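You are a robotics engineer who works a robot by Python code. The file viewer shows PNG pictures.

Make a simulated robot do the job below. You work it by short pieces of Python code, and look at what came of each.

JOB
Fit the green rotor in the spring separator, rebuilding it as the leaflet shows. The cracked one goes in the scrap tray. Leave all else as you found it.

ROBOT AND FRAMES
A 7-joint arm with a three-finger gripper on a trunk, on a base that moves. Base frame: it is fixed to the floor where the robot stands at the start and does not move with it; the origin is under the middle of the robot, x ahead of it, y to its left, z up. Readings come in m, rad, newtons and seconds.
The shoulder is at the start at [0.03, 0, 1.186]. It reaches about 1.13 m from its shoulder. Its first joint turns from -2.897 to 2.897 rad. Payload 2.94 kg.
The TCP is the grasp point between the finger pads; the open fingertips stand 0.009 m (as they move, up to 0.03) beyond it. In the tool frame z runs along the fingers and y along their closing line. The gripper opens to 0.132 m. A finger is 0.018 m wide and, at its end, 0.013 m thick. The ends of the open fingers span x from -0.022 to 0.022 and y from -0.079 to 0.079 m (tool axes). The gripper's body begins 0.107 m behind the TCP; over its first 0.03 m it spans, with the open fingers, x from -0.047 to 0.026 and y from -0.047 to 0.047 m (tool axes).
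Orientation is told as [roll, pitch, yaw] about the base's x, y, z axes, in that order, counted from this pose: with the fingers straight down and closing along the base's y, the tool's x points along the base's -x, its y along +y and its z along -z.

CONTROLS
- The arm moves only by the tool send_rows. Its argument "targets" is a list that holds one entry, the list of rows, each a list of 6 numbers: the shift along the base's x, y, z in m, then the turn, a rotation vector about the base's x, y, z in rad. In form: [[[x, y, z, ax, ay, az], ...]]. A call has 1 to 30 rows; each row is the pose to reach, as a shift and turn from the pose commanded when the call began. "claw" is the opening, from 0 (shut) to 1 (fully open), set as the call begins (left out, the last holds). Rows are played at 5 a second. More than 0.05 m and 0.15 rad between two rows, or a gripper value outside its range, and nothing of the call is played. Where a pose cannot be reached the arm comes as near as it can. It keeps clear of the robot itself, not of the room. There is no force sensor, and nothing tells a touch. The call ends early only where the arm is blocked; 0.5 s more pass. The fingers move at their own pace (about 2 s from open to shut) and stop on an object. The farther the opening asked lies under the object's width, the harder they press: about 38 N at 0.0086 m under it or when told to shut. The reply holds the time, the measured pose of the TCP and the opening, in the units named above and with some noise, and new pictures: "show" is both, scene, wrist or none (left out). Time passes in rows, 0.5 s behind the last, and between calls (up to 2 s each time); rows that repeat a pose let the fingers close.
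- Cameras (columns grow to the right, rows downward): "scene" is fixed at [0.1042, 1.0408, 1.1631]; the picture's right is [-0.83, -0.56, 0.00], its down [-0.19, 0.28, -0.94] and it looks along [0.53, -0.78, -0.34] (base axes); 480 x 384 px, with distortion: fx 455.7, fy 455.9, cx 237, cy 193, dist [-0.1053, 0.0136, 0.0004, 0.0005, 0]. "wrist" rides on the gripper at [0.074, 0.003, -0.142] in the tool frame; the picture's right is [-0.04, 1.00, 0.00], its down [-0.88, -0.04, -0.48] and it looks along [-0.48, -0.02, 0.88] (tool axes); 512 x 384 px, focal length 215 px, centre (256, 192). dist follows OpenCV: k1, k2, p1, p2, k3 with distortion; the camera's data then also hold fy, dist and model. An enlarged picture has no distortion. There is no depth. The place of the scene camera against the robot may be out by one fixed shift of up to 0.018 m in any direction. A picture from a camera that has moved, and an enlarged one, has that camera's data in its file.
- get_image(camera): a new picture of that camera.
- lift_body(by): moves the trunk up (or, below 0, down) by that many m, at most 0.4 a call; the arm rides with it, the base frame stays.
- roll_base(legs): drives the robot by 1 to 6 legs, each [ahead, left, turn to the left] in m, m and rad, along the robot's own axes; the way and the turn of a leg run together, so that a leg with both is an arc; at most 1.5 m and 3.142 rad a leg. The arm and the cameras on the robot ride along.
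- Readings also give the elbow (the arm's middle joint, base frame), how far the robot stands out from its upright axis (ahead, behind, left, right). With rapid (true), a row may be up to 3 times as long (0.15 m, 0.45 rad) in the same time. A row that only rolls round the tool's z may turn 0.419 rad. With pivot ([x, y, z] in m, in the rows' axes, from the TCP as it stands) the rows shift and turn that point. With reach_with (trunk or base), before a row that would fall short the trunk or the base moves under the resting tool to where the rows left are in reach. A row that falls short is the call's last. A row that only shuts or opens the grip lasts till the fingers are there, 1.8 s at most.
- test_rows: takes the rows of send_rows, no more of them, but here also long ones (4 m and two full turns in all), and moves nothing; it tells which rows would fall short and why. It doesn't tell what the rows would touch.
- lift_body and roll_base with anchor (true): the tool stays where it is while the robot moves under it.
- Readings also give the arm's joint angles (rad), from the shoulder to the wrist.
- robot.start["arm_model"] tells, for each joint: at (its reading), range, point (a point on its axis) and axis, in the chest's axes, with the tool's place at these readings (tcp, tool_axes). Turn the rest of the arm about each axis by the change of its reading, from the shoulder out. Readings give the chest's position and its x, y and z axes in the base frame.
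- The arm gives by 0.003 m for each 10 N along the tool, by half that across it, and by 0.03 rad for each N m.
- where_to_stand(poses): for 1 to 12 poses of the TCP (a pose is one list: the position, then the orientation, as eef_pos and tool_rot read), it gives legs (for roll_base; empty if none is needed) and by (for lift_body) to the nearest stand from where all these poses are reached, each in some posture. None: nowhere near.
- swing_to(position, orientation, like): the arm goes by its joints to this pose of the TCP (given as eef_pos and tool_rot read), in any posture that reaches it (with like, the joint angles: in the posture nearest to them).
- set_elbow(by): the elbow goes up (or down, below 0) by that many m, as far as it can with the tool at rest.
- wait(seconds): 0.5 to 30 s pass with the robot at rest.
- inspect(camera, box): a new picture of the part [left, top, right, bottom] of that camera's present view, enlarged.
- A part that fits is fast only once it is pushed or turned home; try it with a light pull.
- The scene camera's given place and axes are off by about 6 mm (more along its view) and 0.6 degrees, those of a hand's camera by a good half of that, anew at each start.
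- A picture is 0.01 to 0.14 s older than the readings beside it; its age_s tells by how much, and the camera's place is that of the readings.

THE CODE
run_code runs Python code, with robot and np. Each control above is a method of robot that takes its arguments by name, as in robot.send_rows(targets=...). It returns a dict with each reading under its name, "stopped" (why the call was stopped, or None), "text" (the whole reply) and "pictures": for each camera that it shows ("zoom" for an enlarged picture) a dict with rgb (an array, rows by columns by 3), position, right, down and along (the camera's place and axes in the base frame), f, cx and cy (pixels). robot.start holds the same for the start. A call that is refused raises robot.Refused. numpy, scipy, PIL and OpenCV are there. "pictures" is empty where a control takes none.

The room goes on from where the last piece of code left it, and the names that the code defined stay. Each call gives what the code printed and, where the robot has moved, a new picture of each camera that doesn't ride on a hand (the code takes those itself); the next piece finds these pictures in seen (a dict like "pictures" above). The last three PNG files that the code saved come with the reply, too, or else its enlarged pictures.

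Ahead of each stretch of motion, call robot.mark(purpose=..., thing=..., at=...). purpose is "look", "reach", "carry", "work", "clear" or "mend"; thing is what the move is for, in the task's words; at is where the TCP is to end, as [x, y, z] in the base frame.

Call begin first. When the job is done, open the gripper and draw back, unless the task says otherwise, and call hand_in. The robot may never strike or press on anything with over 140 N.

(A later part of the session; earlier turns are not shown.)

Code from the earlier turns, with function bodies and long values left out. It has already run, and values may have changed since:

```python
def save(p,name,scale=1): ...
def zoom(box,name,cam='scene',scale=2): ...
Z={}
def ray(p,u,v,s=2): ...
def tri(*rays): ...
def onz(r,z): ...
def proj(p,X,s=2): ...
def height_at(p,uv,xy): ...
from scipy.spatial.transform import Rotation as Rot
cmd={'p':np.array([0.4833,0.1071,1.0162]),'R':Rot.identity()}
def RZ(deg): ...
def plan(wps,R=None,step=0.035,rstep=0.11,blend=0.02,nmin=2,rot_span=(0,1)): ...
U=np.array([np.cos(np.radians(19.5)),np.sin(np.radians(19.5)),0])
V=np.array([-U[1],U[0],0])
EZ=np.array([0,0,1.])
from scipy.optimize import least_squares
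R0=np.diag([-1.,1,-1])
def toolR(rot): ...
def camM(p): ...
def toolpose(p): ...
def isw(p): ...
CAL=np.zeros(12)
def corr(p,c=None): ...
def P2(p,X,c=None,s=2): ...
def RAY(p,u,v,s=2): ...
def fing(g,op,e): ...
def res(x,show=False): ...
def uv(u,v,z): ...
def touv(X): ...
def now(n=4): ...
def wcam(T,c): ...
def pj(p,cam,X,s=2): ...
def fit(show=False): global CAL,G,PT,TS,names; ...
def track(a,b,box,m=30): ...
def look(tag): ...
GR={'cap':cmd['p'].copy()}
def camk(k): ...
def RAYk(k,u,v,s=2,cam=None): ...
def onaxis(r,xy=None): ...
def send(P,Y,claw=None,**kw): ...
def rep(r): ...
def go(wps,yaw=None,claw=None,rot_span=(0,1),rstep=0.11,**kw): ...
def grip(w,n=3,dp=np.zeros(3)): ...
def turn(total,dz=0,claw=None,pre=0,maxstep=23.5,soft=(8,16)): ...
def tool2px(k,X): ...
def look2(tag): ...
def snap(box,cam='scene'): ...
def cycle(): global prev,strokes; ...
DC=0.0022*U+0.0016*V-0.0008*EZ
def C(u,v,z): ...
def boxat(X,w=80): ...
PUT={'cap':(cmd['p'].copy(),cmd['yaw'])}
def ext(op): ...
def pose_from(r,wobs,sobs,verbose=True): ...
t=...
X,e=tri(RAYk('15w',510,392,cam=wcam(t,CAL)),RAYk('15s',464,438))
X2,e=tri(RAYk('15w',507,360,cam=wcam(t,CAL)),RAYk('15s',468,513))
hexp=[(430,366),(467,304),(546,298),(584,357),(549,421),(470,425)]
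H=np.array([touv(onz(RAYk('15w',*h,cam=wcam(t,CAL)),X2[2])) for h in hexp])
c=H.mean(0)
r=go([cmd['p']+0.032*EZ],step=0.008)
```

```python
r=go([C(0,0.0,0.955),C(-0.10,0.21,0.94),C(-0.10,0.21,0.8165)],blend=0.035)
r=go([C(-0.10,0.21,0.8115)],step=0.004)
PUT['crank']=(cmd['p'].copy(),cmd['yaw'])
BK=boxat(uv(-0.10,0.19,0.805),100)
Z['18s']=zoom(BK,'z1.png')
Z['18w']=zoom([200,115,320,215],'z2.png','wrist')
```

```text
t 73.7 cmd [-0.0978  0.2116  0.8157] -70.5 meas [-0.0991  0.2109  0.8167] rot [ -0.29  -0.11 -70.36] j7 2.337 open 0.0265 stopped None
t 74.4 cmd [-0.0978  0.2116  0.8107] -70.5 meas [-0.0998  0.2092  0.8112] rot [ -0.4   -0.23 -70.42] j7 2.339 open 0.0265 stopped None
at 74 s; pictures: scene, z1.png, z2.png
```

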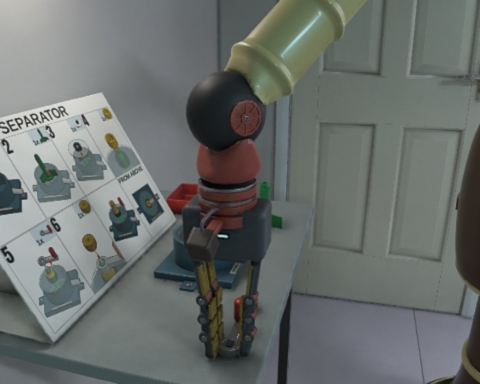

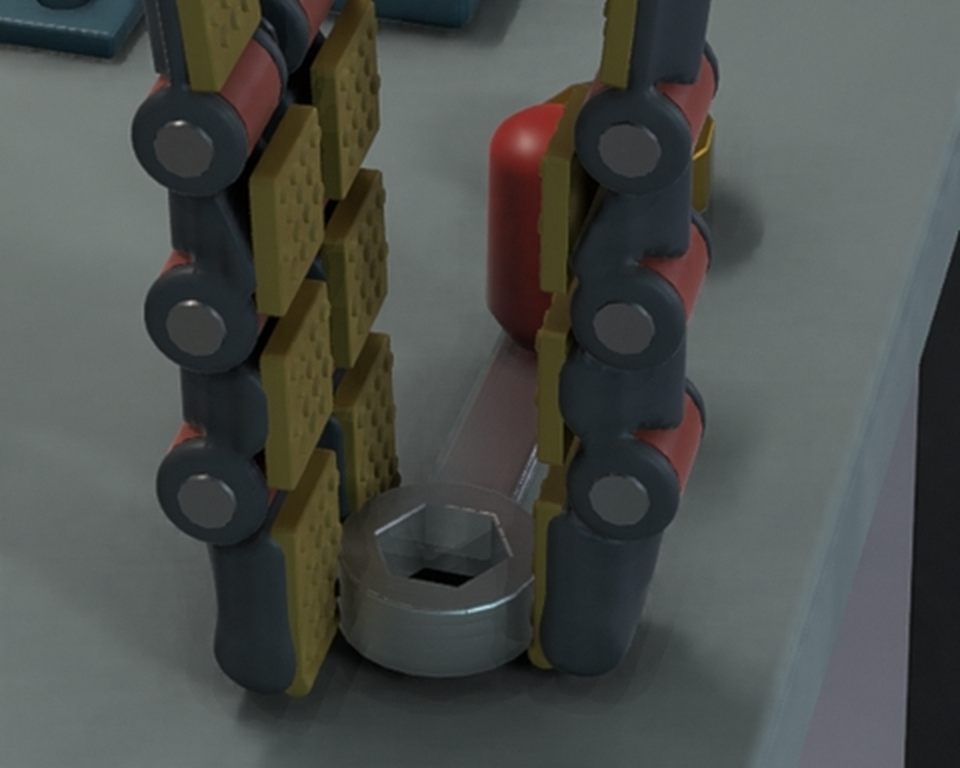

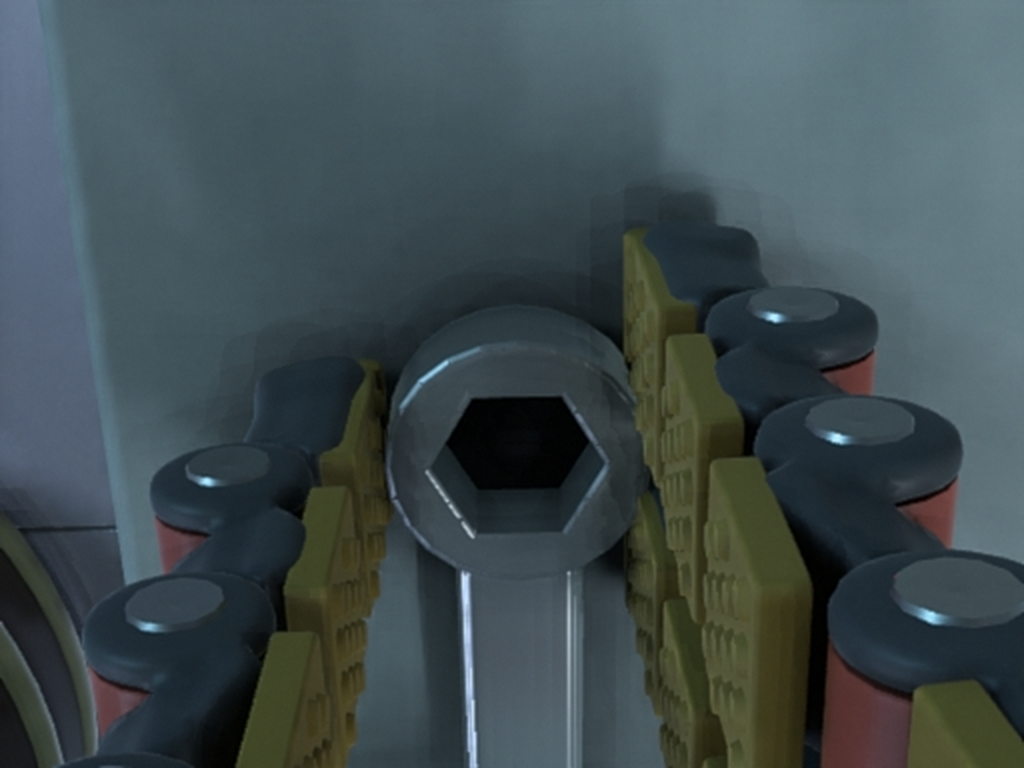

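```python
robot.mark(purpose='clear',thing='crank',at=list(uv(-0.10,0.21,0.88)))
r=grip(0.046,1)
Z['19s']=zoom(BK,'z0.png'); Z['19w']=zoom([200,115,320,215],'z4.png','wrist')
robot.mark(purpose='reach',thing='yellow sleeve',at=list(uv(0,0,0.889)))
r=go([C(-0.10,0.21,0.93),C(0,0,0.965),C(0,0,0.8892)],blend=0.04)
look2('20'); Z['20k']=zoom(BK,'z2.png')
```

```text
t 75.4 cmd [-0.0978  0.2116  0.8107] -70.5 meas [-0.1     0.2097  0.811 ] rot [ -0.06  -0.23 -70.47] j7 2.346 open 0.0454 stopped None
t 78.9 cmd [0.0022 0.0016 0.8884] -70.5 meas [0.0002 0.0016 0.8899] rot [ -0.06  -0.23 -70.47] j7 2.03 open 0.0454 stopped None
at 79 s; pictures: scene, z1.png, z3.png, z2.png
```

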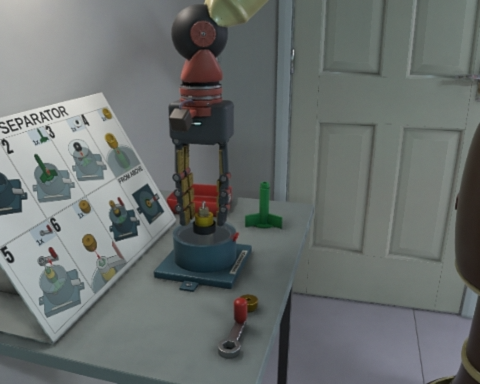

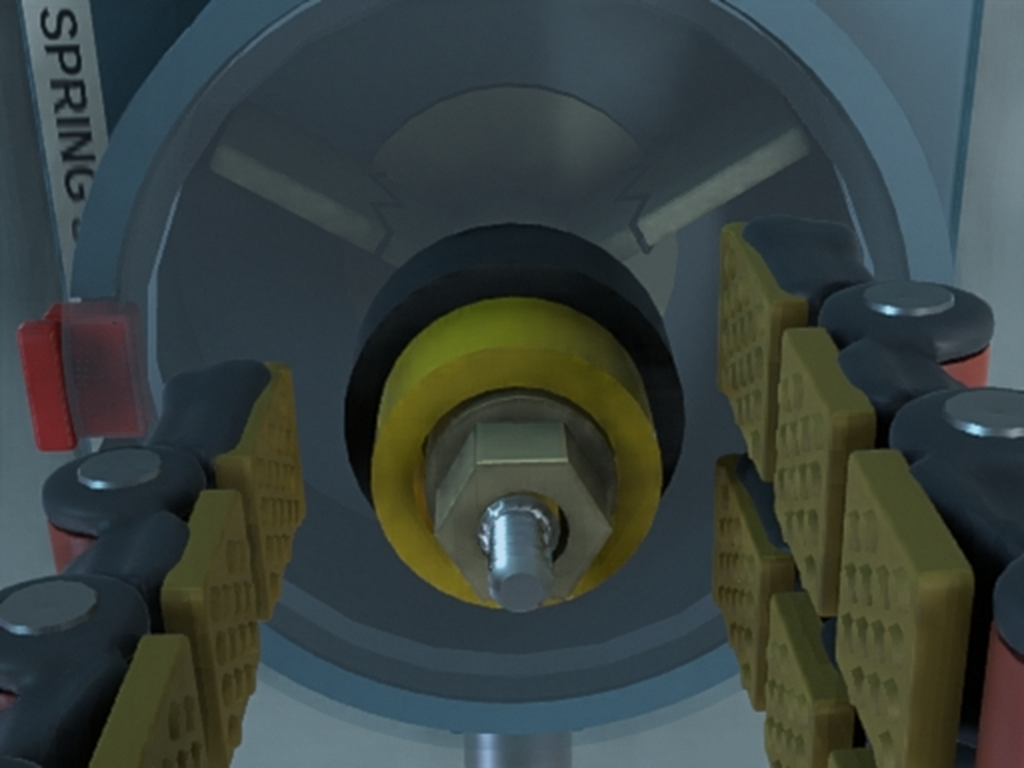

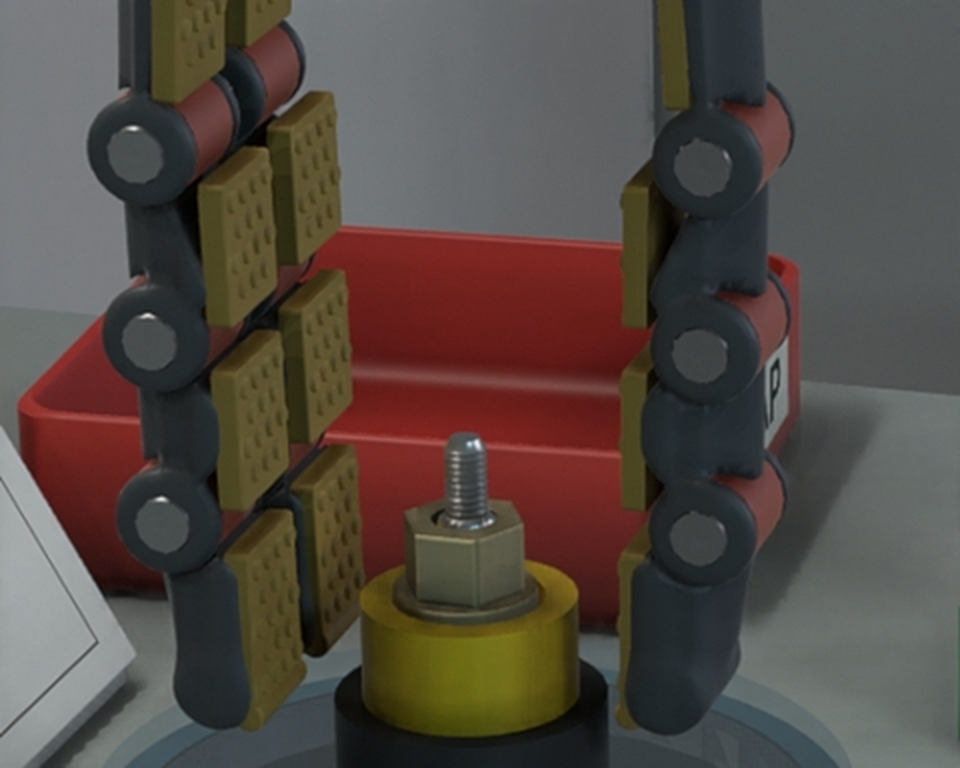

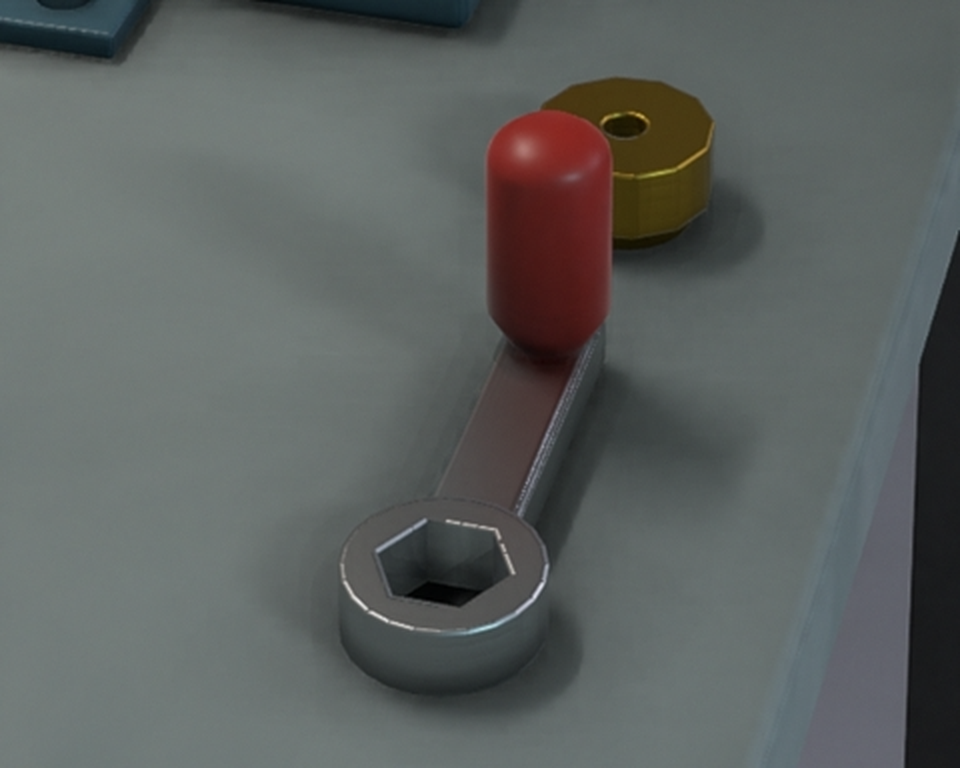

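```python
r=grip(0.019,1,dp=0.0004*U)
GR['sleeve']=cmd['p'].copy()
look2('21')
robot.mark(purpose='carry',thing='yellow sleeve',at=list(uv(-0.03,0.125,0.813)))
r=go([cmd['p']+0.048*EZ],step=0.014)
look('22')
```

```text
t 80.0 cmd [0.0026 0.0016 0.8884] -70.5 meas [0.0013 0.0008 0.8895] rot [ -0.06  -0.23 -70.47] j7 2.028 open 0.0286 stopped None
t 81.4 cmd [0.0026 0.0016 0.9364] -70.5 meas [-0.0004  0.      0.9363] rot [ -0.17  -0.23 -70.47] j7 2.028 open 0.0286 stopped None
at 81 s; pictures: scene, z1.png, z3.png, z2.png
```

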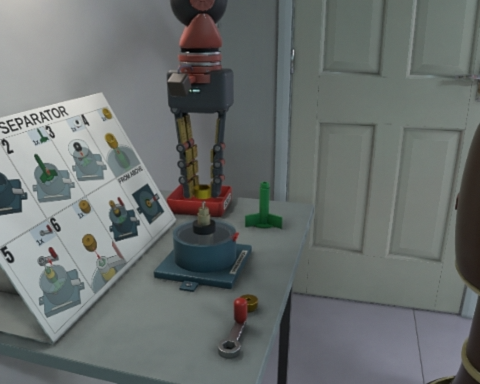

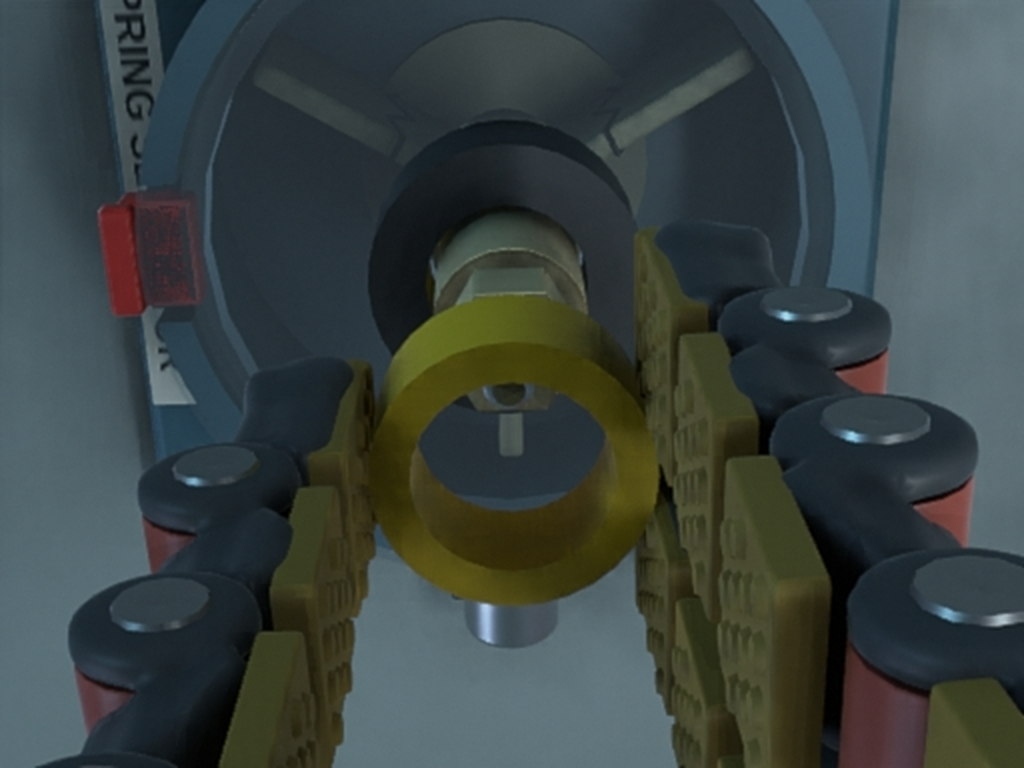

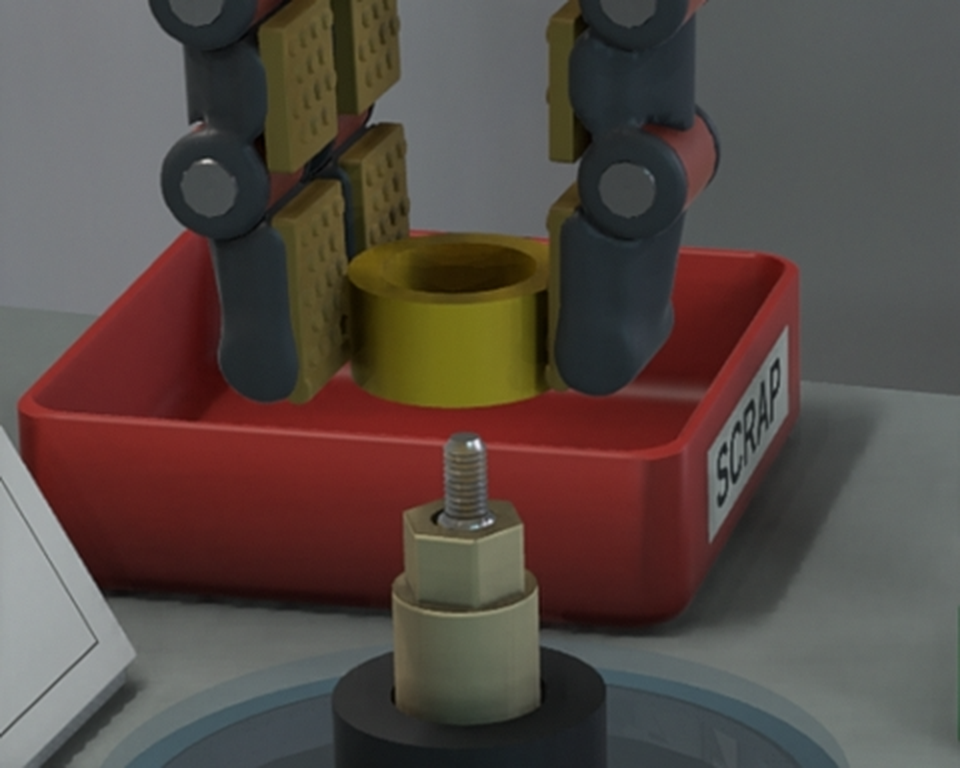

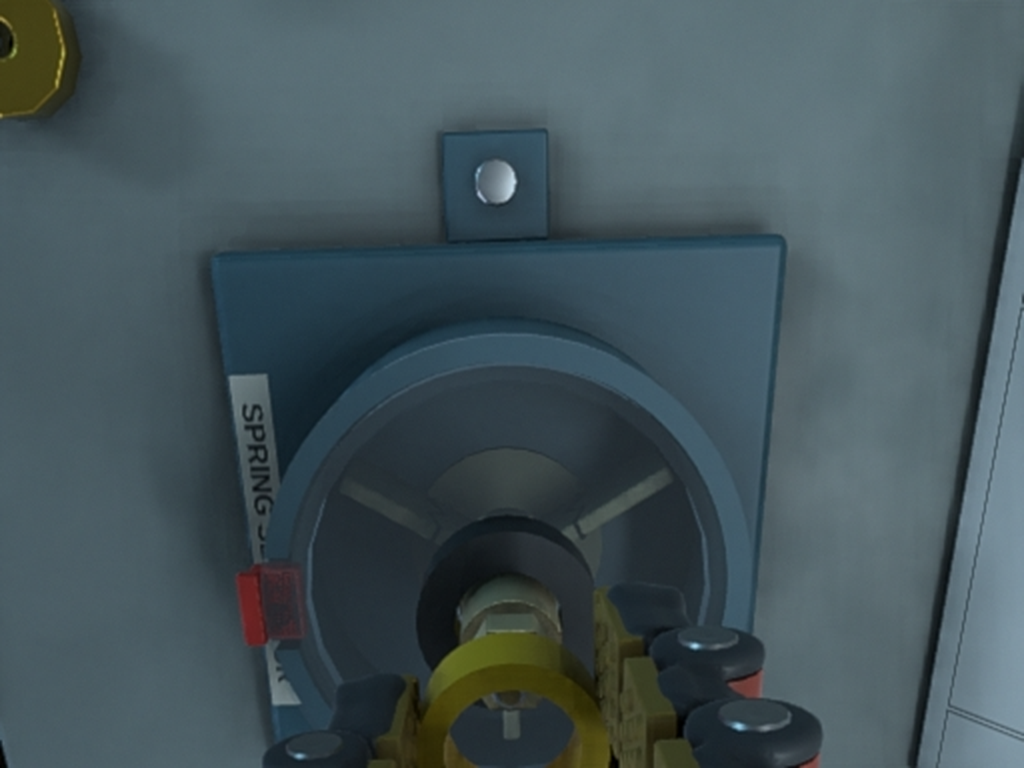

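```python
r=go([C(0,0.02,0.945),C(-0.03,0.125,0.92),C(-0.03,0.125,0.819)],blend=0.035)
r=go([C(-0.03,0.125,0.8128)],step=0.004)
PUT['sleeve']=(cmd['p'].copy(),cmd['yaw'])
BL=boxat(uv(-0.03,0.125,0.80),80)
Z['23s']=snap(BL); Z['23w']=snap([200,115,320,215],'wrist')
robot.mark(purpose='clear',thing='yellow sleeve',at=list(uv(-0.03,0.125,0.88)))
r=grip(0.052,1)
Z['24s']=snap(BL); Z['24w']=snap([200,115,320,215],'wrist')
print('sleeve moved px',track(Z['23w'],Z['24w'],(215,145,300,215),m=20))
robot.mark(purpose='reach',thing='lid',at=list(uv(0,0,0.8745)))
r=go([C(-0.03,0.125,0.93),C(0,0,0.96),C(0.0003,0,0.8748)],blend=0.04)
Z['25w']=zoom([180,105,340,225],'z1.png','wrist')
Z['25s']=zoom([165,195,245,259],'z2.png')
Z['25k']=zoom(BL,'z3.png')
```

```text
t 83.6 cmd [-0.0278  0.1266  0.8182] -70.5 meas [-0.0292  0.1261  0.8186] rot [ -0.11   0.11 -70.42] j7 2.19 open 0.0286 stopped None
t 84.4 cmd [-0.0278  0.1266  0.812 ] -70.5 meas [-0.0294  0.1253  0.8122] rot [ -0.11   0.11 -70.42] j7 2.19 open 0.0286 stopped None
t 85.6 cmd [-0.0278  0.1266  0.812 ] -70.5 meas [-0.0288  0.1257  0.813 ] rot [ -0.17   0.11 -70.42] j7 2.19 open 0.0517 stopped None
sleeve moved px (array([-0.1868, -3.7309]), np.float32(0.92027134))
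t 88.6 cmd [0.0025 0.0016 0.874 ] -70.5 meas [-0.0002 -0.0007  0.8758] rot [ -0.17   0.06 -70.42] j7 2.021 open 0.0517 stopped None
at 89 s; pictures: scene, z1.png, z2.png, z3.png
```

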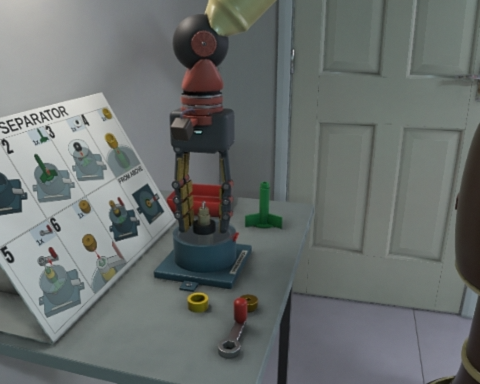

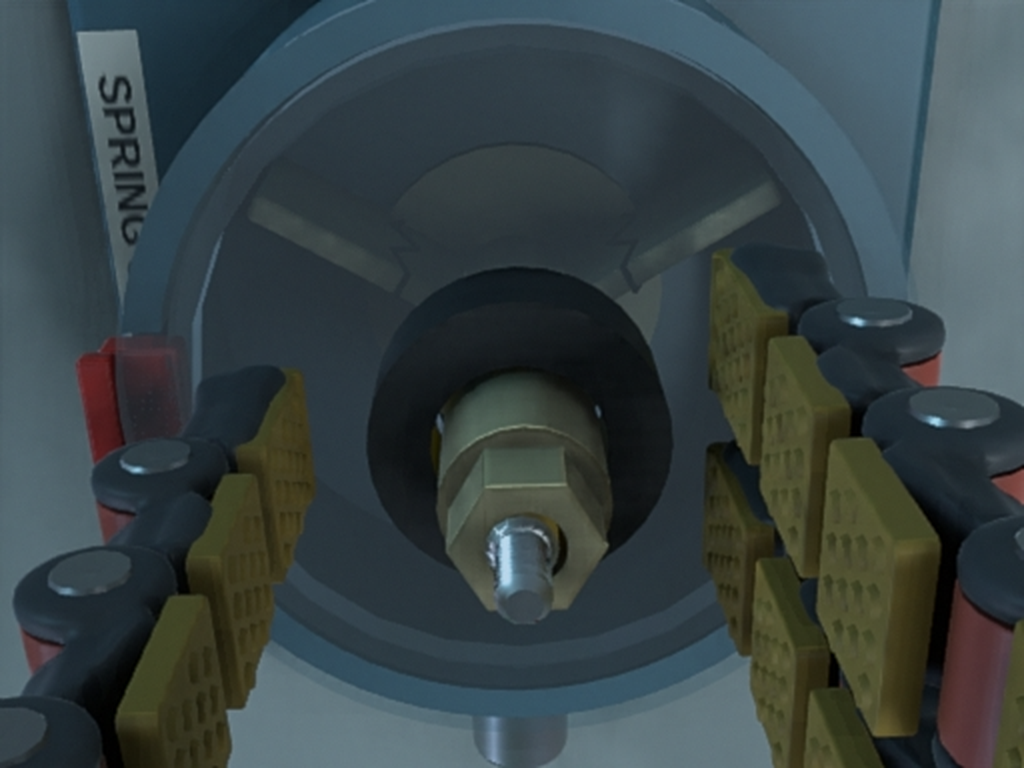

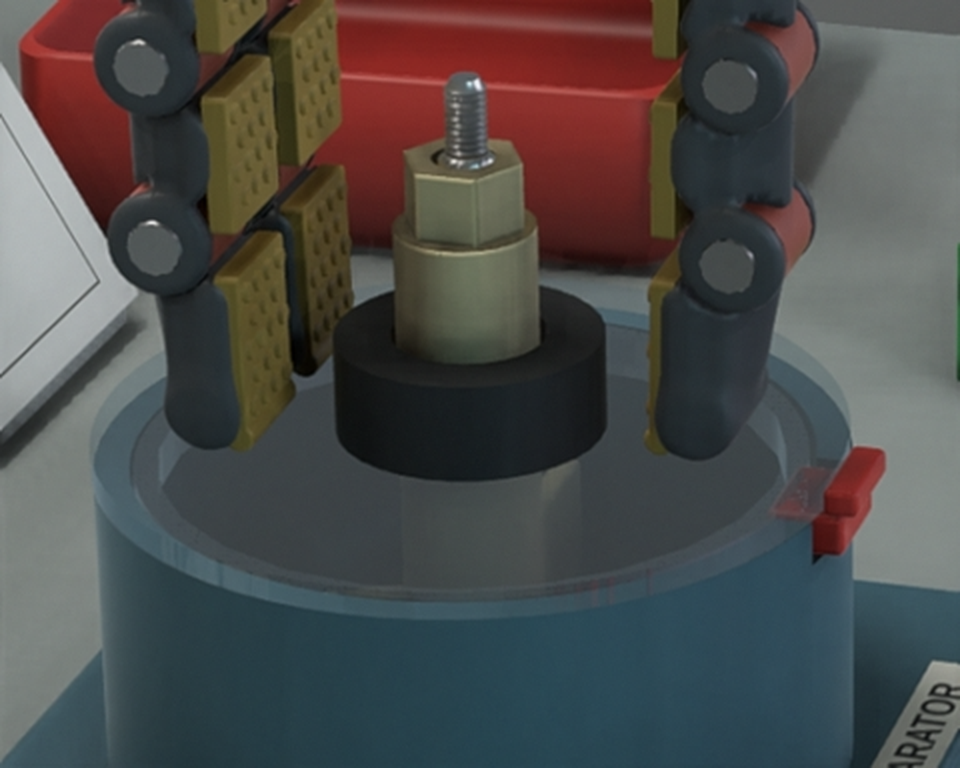

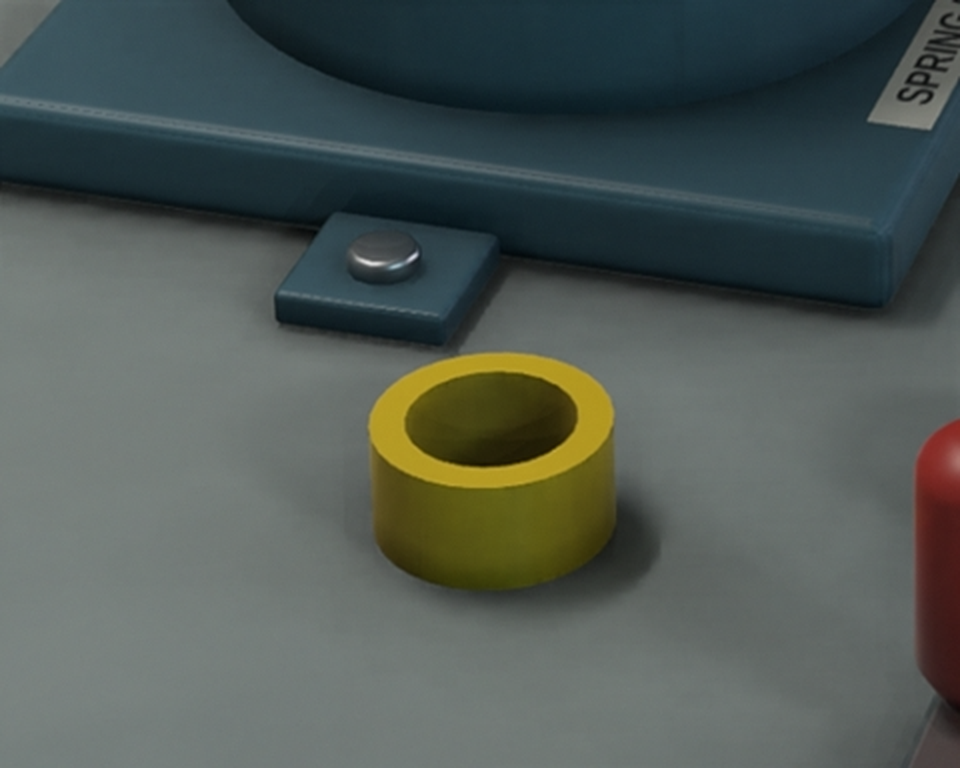

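```python
print(tool2px('25w',[0,0.0005,0.0195]))
r=grip(0.026,1,dp=0.0005*U)
GR['lid']=cmd['p'].copy()
Z['26w']=snap([180,105,340,225],'wrist'); Z['26s']=snap([165,195,245,259])
robot.mark(purpose='carry',thing='lid',at=list(uv(0.04,0.185,0.82)))
r=go([cmd['p']+0.072*EZ],step=0.016)
Z['27w']=zoom([180,105,340,225],'z1.png','wrist')
Z['27s']=zoom([160,160,250,232],'z2.png')
Z['27t']=zoom([165,195,245,259],'z3.png')
```

```text
[513.2535 455.8772]
t 89.8 cmd [0.003  0.0016 0.874 ] -70.5 meas [ 0.0009 -0.0003  0.8739] rot [ -0.17   0.06 -70.47] j7 2.021 open 0.0368 stopped None
t 91.4 cmd [0.003  0.0016 0.946 ] -70.5 meas [0.0015 0.001  0.9477] rot [ -0.17   0.06 -70.42] j7 2.021 open 0.0368 stopped None
at 91 s; pictures: scene, z1.png, z2.png, z3.png
```

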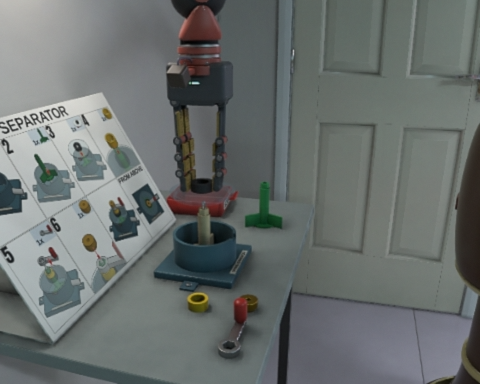

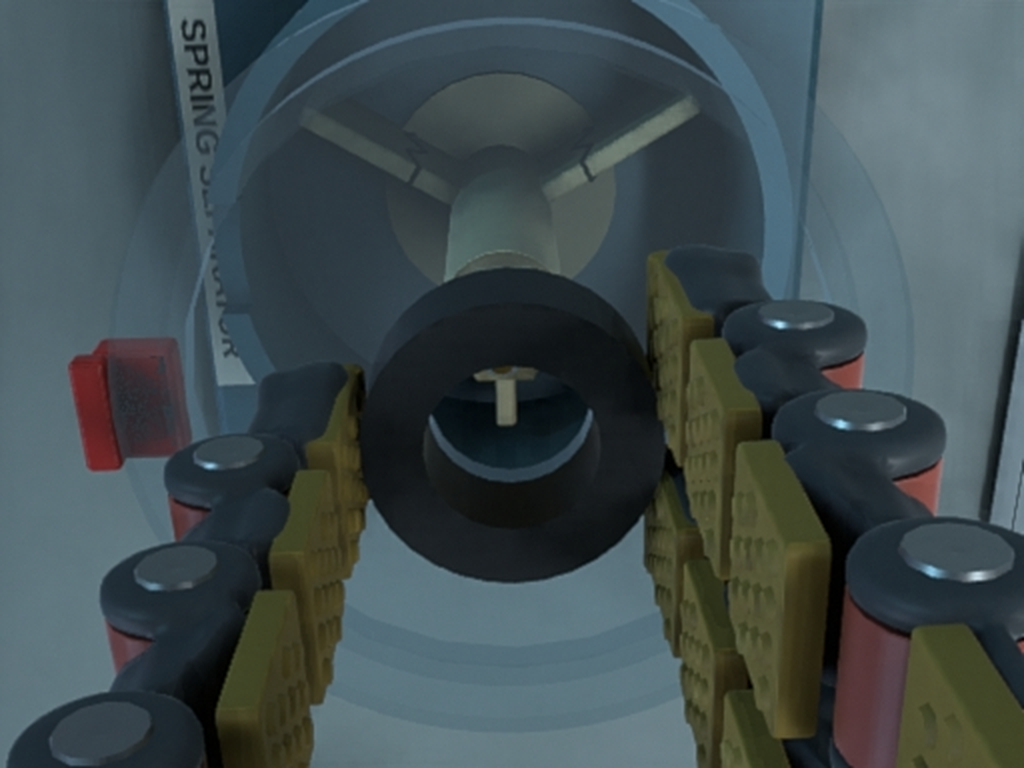

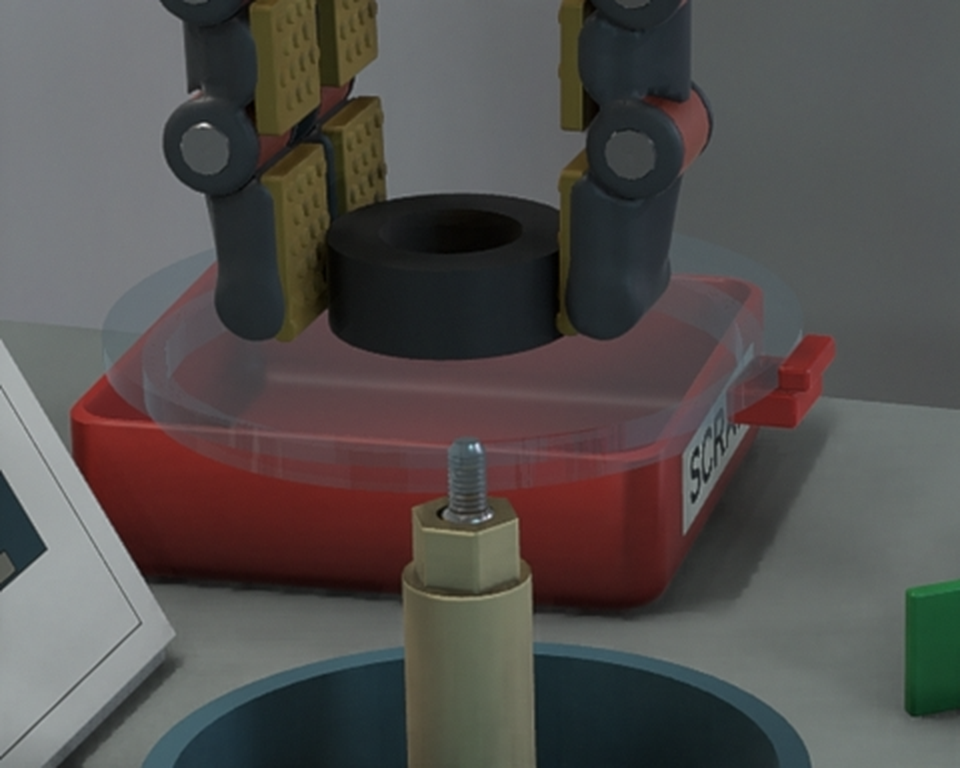

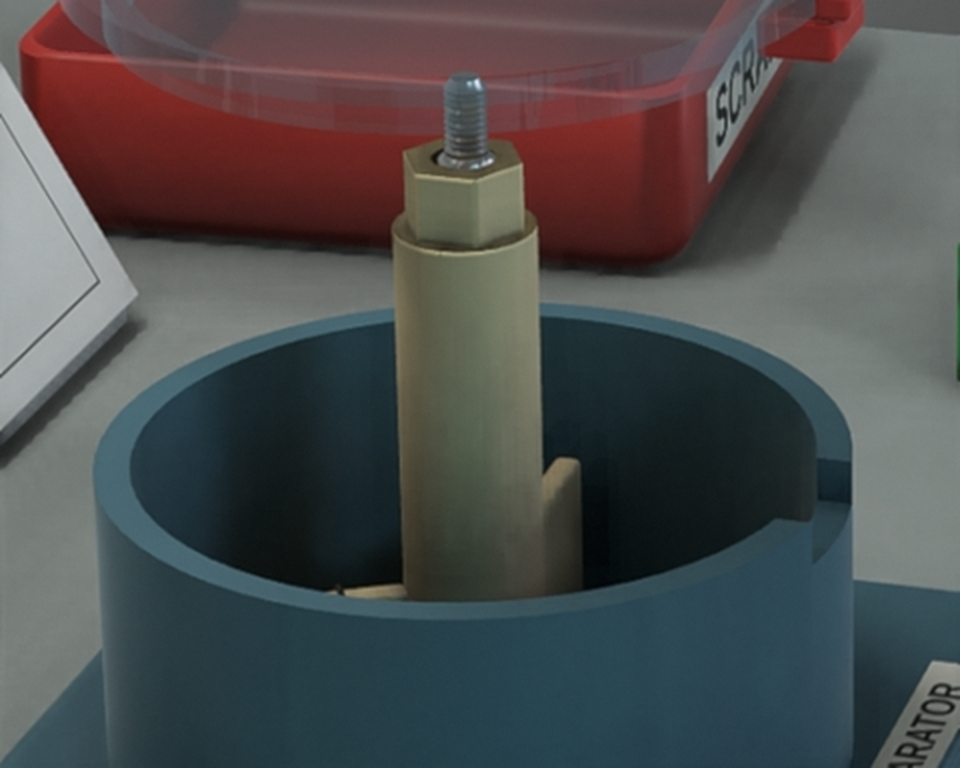

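```python
zb=onaxis(RAYk('27s',797,427),uv(-0.056,0.008,0)[:2]); print('tab bottom',touv(zb))
zr=onaxis(RAYk('27s',470,494),uv(-0.012,0.044,0)[:2]); print('ring bottom',touv(zr))
depth=0.9468-min(zb[2],zr[2]); print(depth)
ZT=0.7795
zl=ZT+depth
r=go([C(0.003,0.02,0.955),C(0.04,0.185,0.94),C(0.04,0.185,zl+0.006)],blend=0.04)
BD=boxat(uv(0.04,0.185,0.80),120)
Z['28s']=zoom(BD,'z1.png')
```

```text
tab bottom [-0.0543  0.0085  0.9056]
ring bottom [-0.015   0.043   0.9041]
0.04267934341284896
t 94.1 cmd [0.0422 0.1866 0.8274] -70.5 meas [0.0399 0.1855 0.8294] rot [ -0.17   0.06 -70.42] j7 2.201 open 0.0368 stopped None
at 94 s; pictures: scene, z1.png
```

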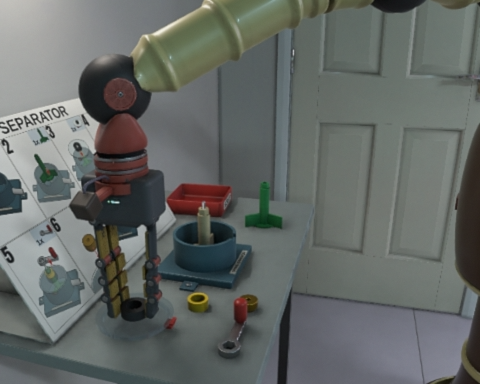

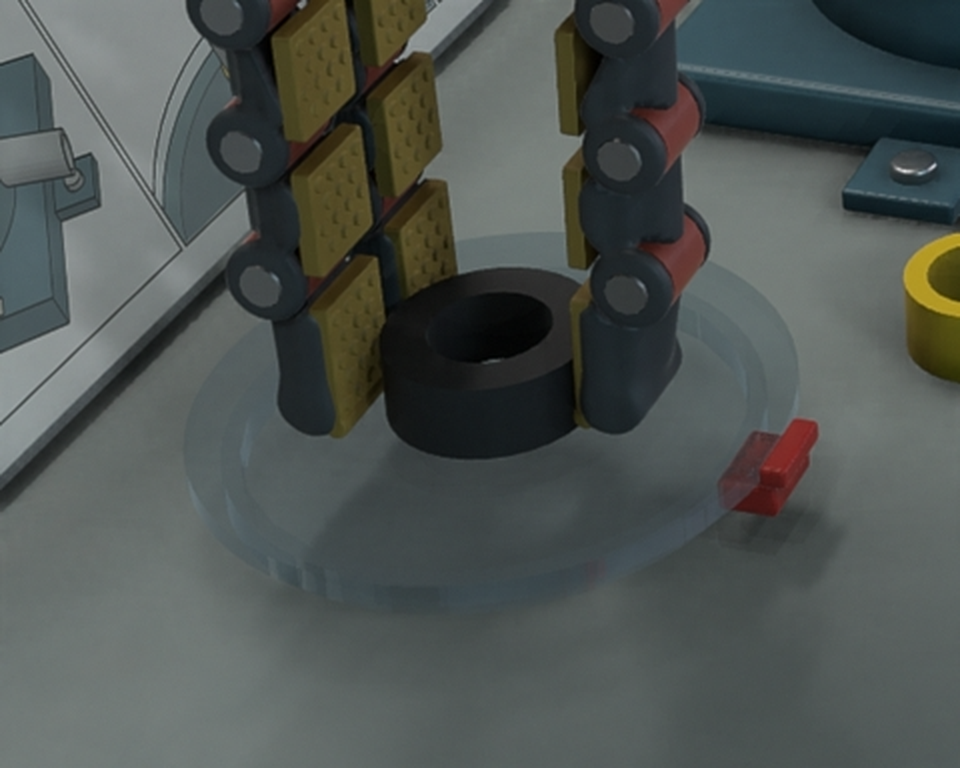

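```python
r=go([cmd['p']-0.0075*EZ],step=0.004)
PUT['lid']=(cmd['p'].copy(),cmd['yaw'])
Z['29s']=snap(BD); Z['29w']=snap([180,105,340,225],'wrist')
print('lid fell px',track(Z['28s'],Z['29s'],(355,205,415,262),m=30), 'expected',(P2(Z['28s'],uv(-0.015,0.185,0.785))-P2(Z['28s'],uv(-0.015,0.185,0.7925)))/2)
robot.mark(purpose='clear',thing='lid',at=list(uv(0.04,0.185,0.88)))
r=grip(0.052,1)
Z['30s']=snap(BD); Z['30w']=snap([180,105,340,225],'wrist')
print('lid settled px',track(Z['29s'],Z['30s'],(355,225,415,282),m=30))
robot.mark(purpose='reach',thing='cracked rotor',at=list(uv(0,0,0.882)))
r=go([C(0.04,0.185,0.93),C(0,0,0.965),C(0.0004,0.0003,0.882)],blend=0.04)
Z['31w']=zoom([180,105,340,225],'z1.png','wrist')
Z['31s']=zoom([165,185,245,249],'z2.png')
Z['tray']=zoom([160,165,240,229],'z3.png')
```

```text
t 95.1 cmd [0.0422 0.1866 0.8199] -70.5 meas [0.0402 0.1869 0.8226] rot [ -0.17   0.06 -70.42] j7 2.203 open 0.0368 stopped None
lid fell px (array([-0.0986, 16.8884]), np.float32(0.8642262)) expected [ 0.9975 18.3895]
t 96.8 cmd [0.0422 0.1866 0.8199] -70.5 meas [0.0391 0.1861 0.8217] rot [ -0.17   0.06 -70.36] j7 2.201 open 0.0517 stopped None
lid settled px (array([-1.5476,  0.0254]), np.float32(0.9590302))
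t 100.0 cmd [0.0026 0.0019 0.8812] -70.5 meas [ 0.0013 -0.0009  0.8832] rot [ -0.17   0.06 -70.36] j7 2.023 open 0.0517 stopped None
at 100 s; pictures: scene, z1.png, z2.png, z3.png
```

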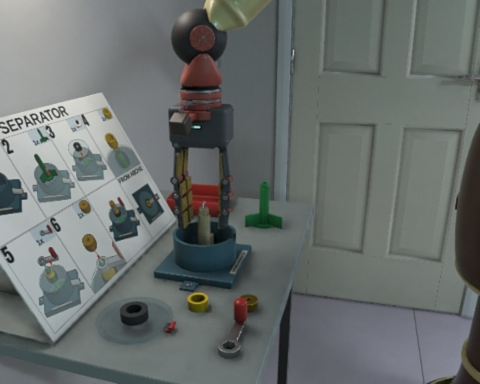

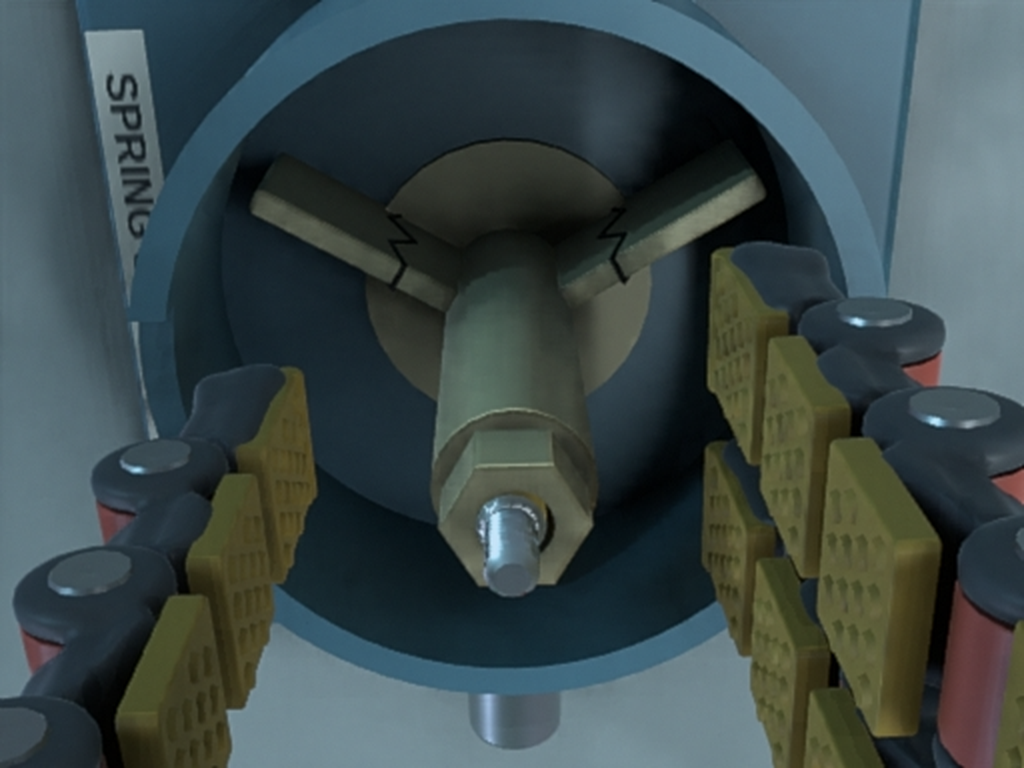

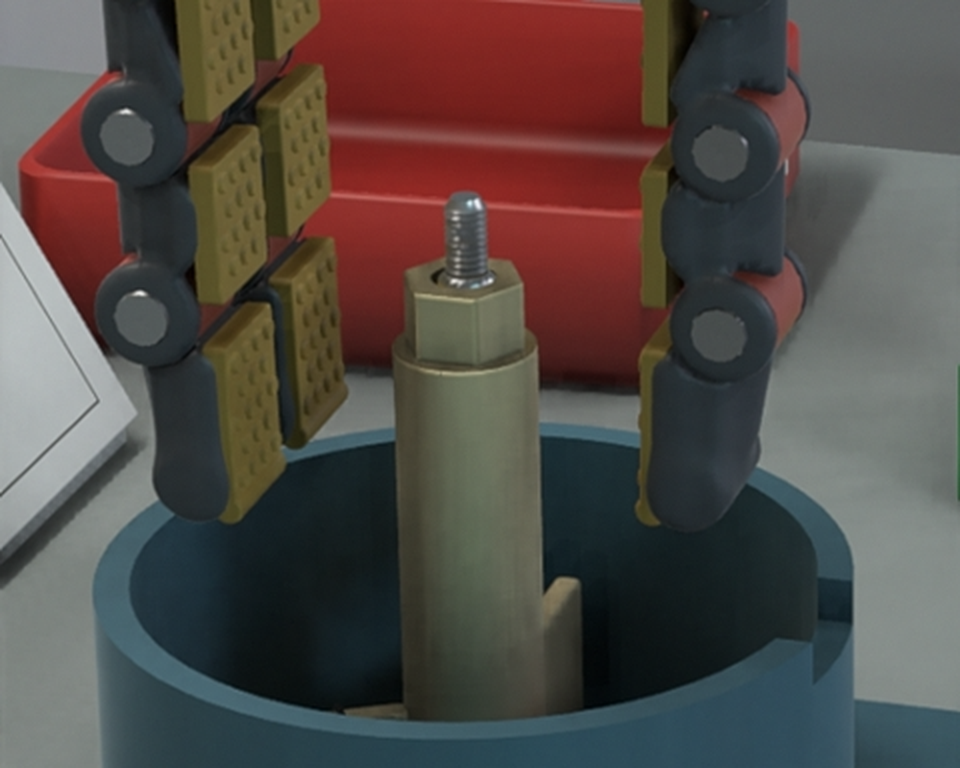

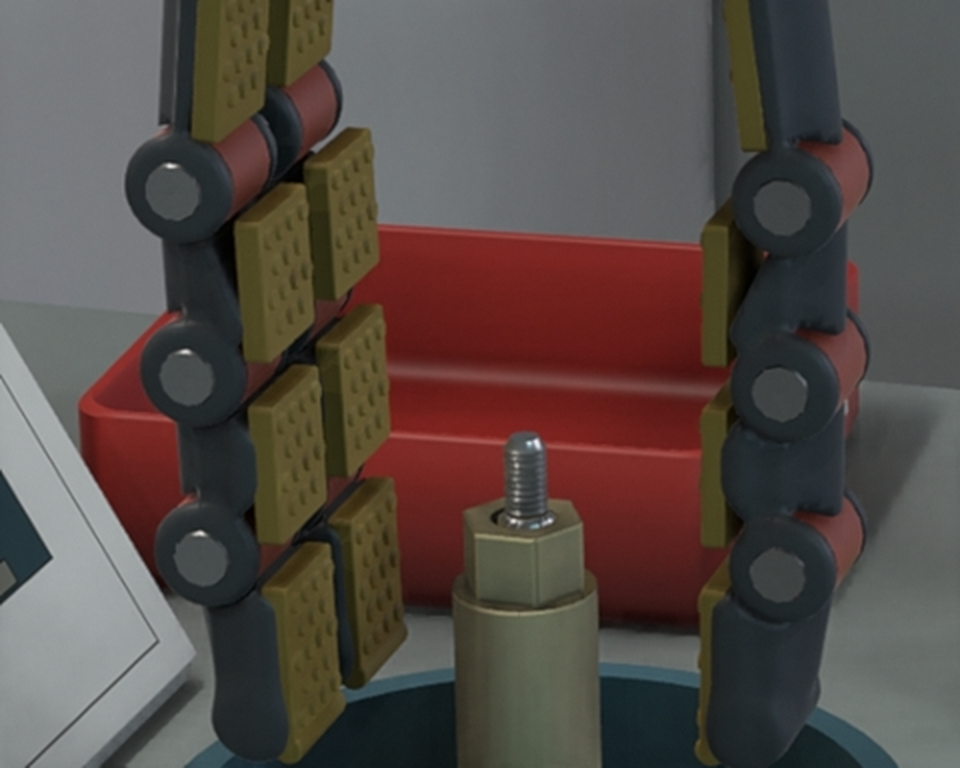

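```python
b=onz(RAYk('s_b',588,400),0.78); zr=onaxis(RAYk('s_b',590,266),b[:2])[2]; print('rim z',zr)
TR=np.array([touv(onz(RAYk('s_b',*p),zr)) for p in [(62,232),(603,268),(690,108),(208,79)]]); print(TR,TR.mean(0))
print([touv(onz(RAYk('w_b',*p),zr)) for p in [(405,540),(476,730)]])
r=grip(0.009,1,dp=0.0003*V)
GR['rotor']=cmd['p'].copy()
Z['32w']=snap([180,105,340,225],'wrist'); Z['32s']=snap([165,185,245,249])
robot.mark(purpose='carry',thing='cracked rotor',at=list(uv(*TR.mean(0)[:2],0.87)))
r=go([cmd['p']+0.118*EZ],step=0.018)
Z['33w']=zoom([180,75,340,195],'z1.png','wrist')
Z['33s']=zoom([150,130,260,218],'z2.png')
Z['33t']=zoom([165,195,245,259],'z3.png')
```

```text
rim z 0.8120417941582743
[[ 0.1534 -0.2022  0.812 ]
 [ 0.0289 -0.211   0.812 ]
 [ 0.0387 -0.3224  0.812 ]
 [ 0.1609 -0.3138  0.812 ]] [ 0.0955 -0.2623  0.812 ]
[array([ 0.0366, -0.3119,  0.812 ]), array([ 0.1604, -0.307 ,  0.812 ])]
t 101.9 cmd [0.0026 0.0022 0.8812] -70.5 meas [0.0012 0.0013 0.8825] rot [  0.    -0.11 -70.53] j7 2.026 open 0.0185 stopped None
t 104.1 cmd [0.0026 0.0022 0.9992] -70.5 meas [0.0015 0.0003 1.0017] rot [  0.11   0.   -70.53] j7 2.025 open 0.0185 stopped None
at 104 s; pictures: scene, z1.png, z2.png, z3.png
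```

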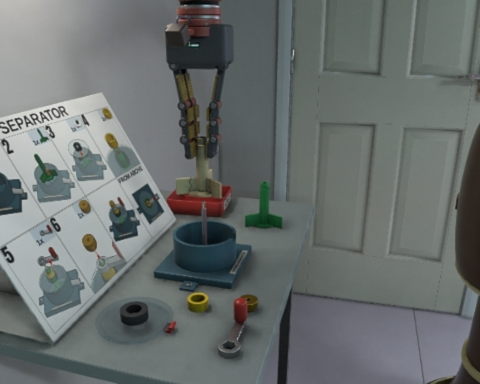

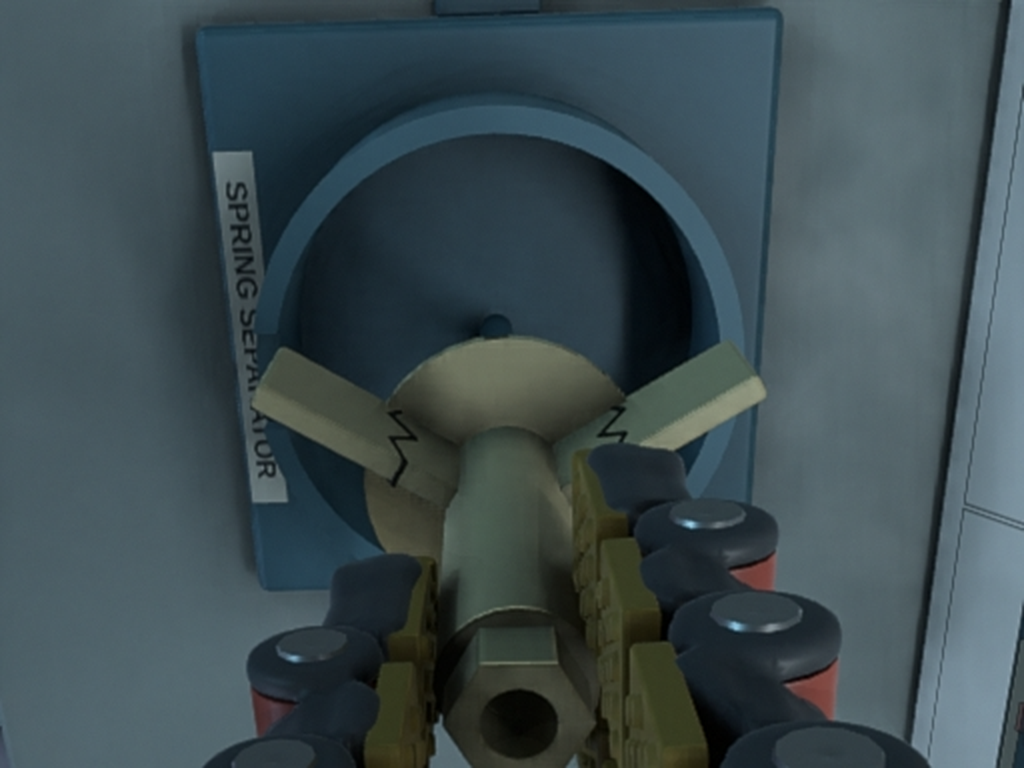

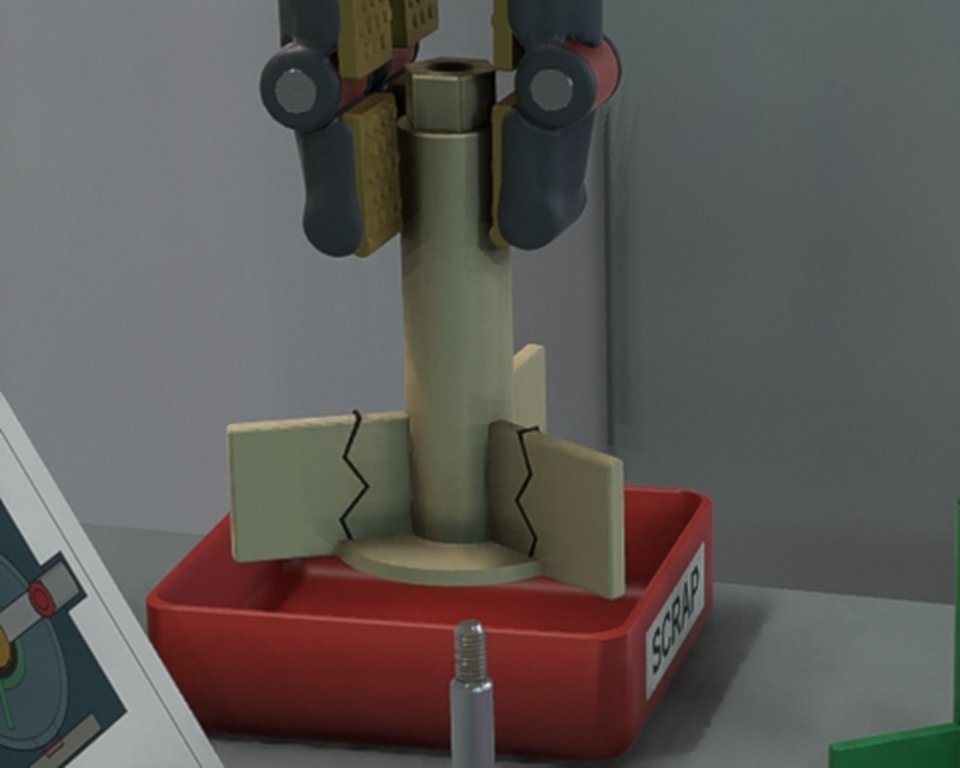

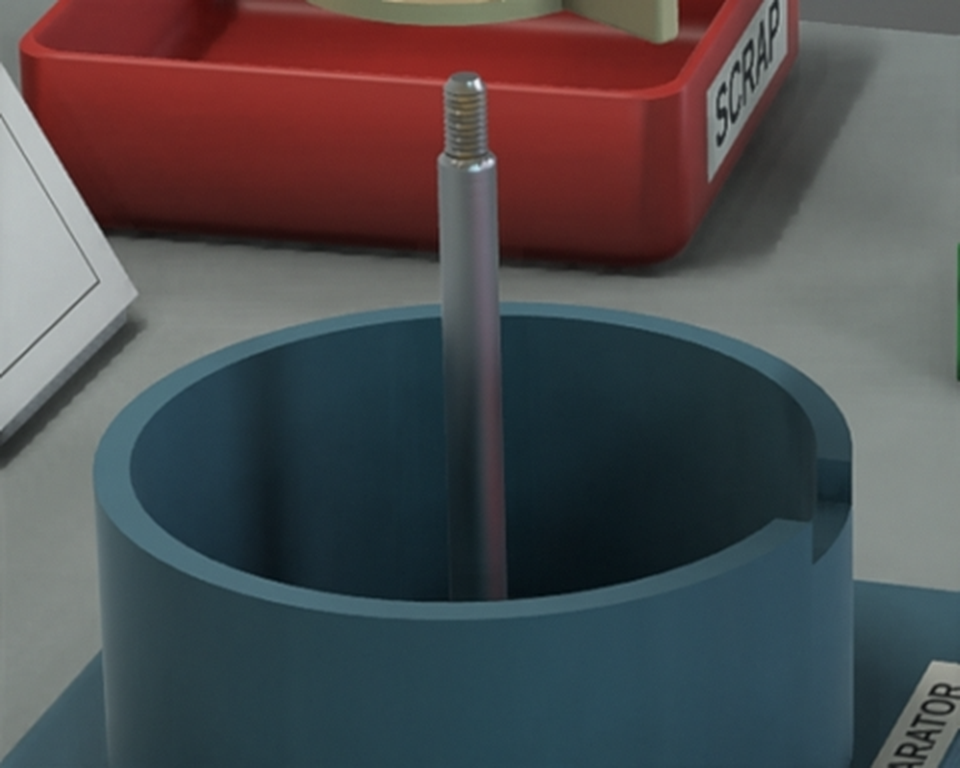

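```python
r=go([C(0.097,-0.252,1.0),C(0.097,-0.252,0.908)],blend=0.06)
Z['34w']=zoom([160,50,360,200],'z1.png','wrist')
BT=[155,150,255,230]
Z['34s']=zoom(BT,'z2.png')
W=robot.get_image(camera='wrist')['pictures']['wrist']; save(W,'w.png',2); Z['34all']=W
```

```text
t 107.0 cmd [ 0.0992 -0.2504  0.9072] -70.5 meas [ 0.0969 -0.2512  0.9087] rot [  0.11   0.   -70.53] j7 1.649 open 0.0185 stopped None
at 107 s; pictures: scene, z1.png, z2.png, w.png
```

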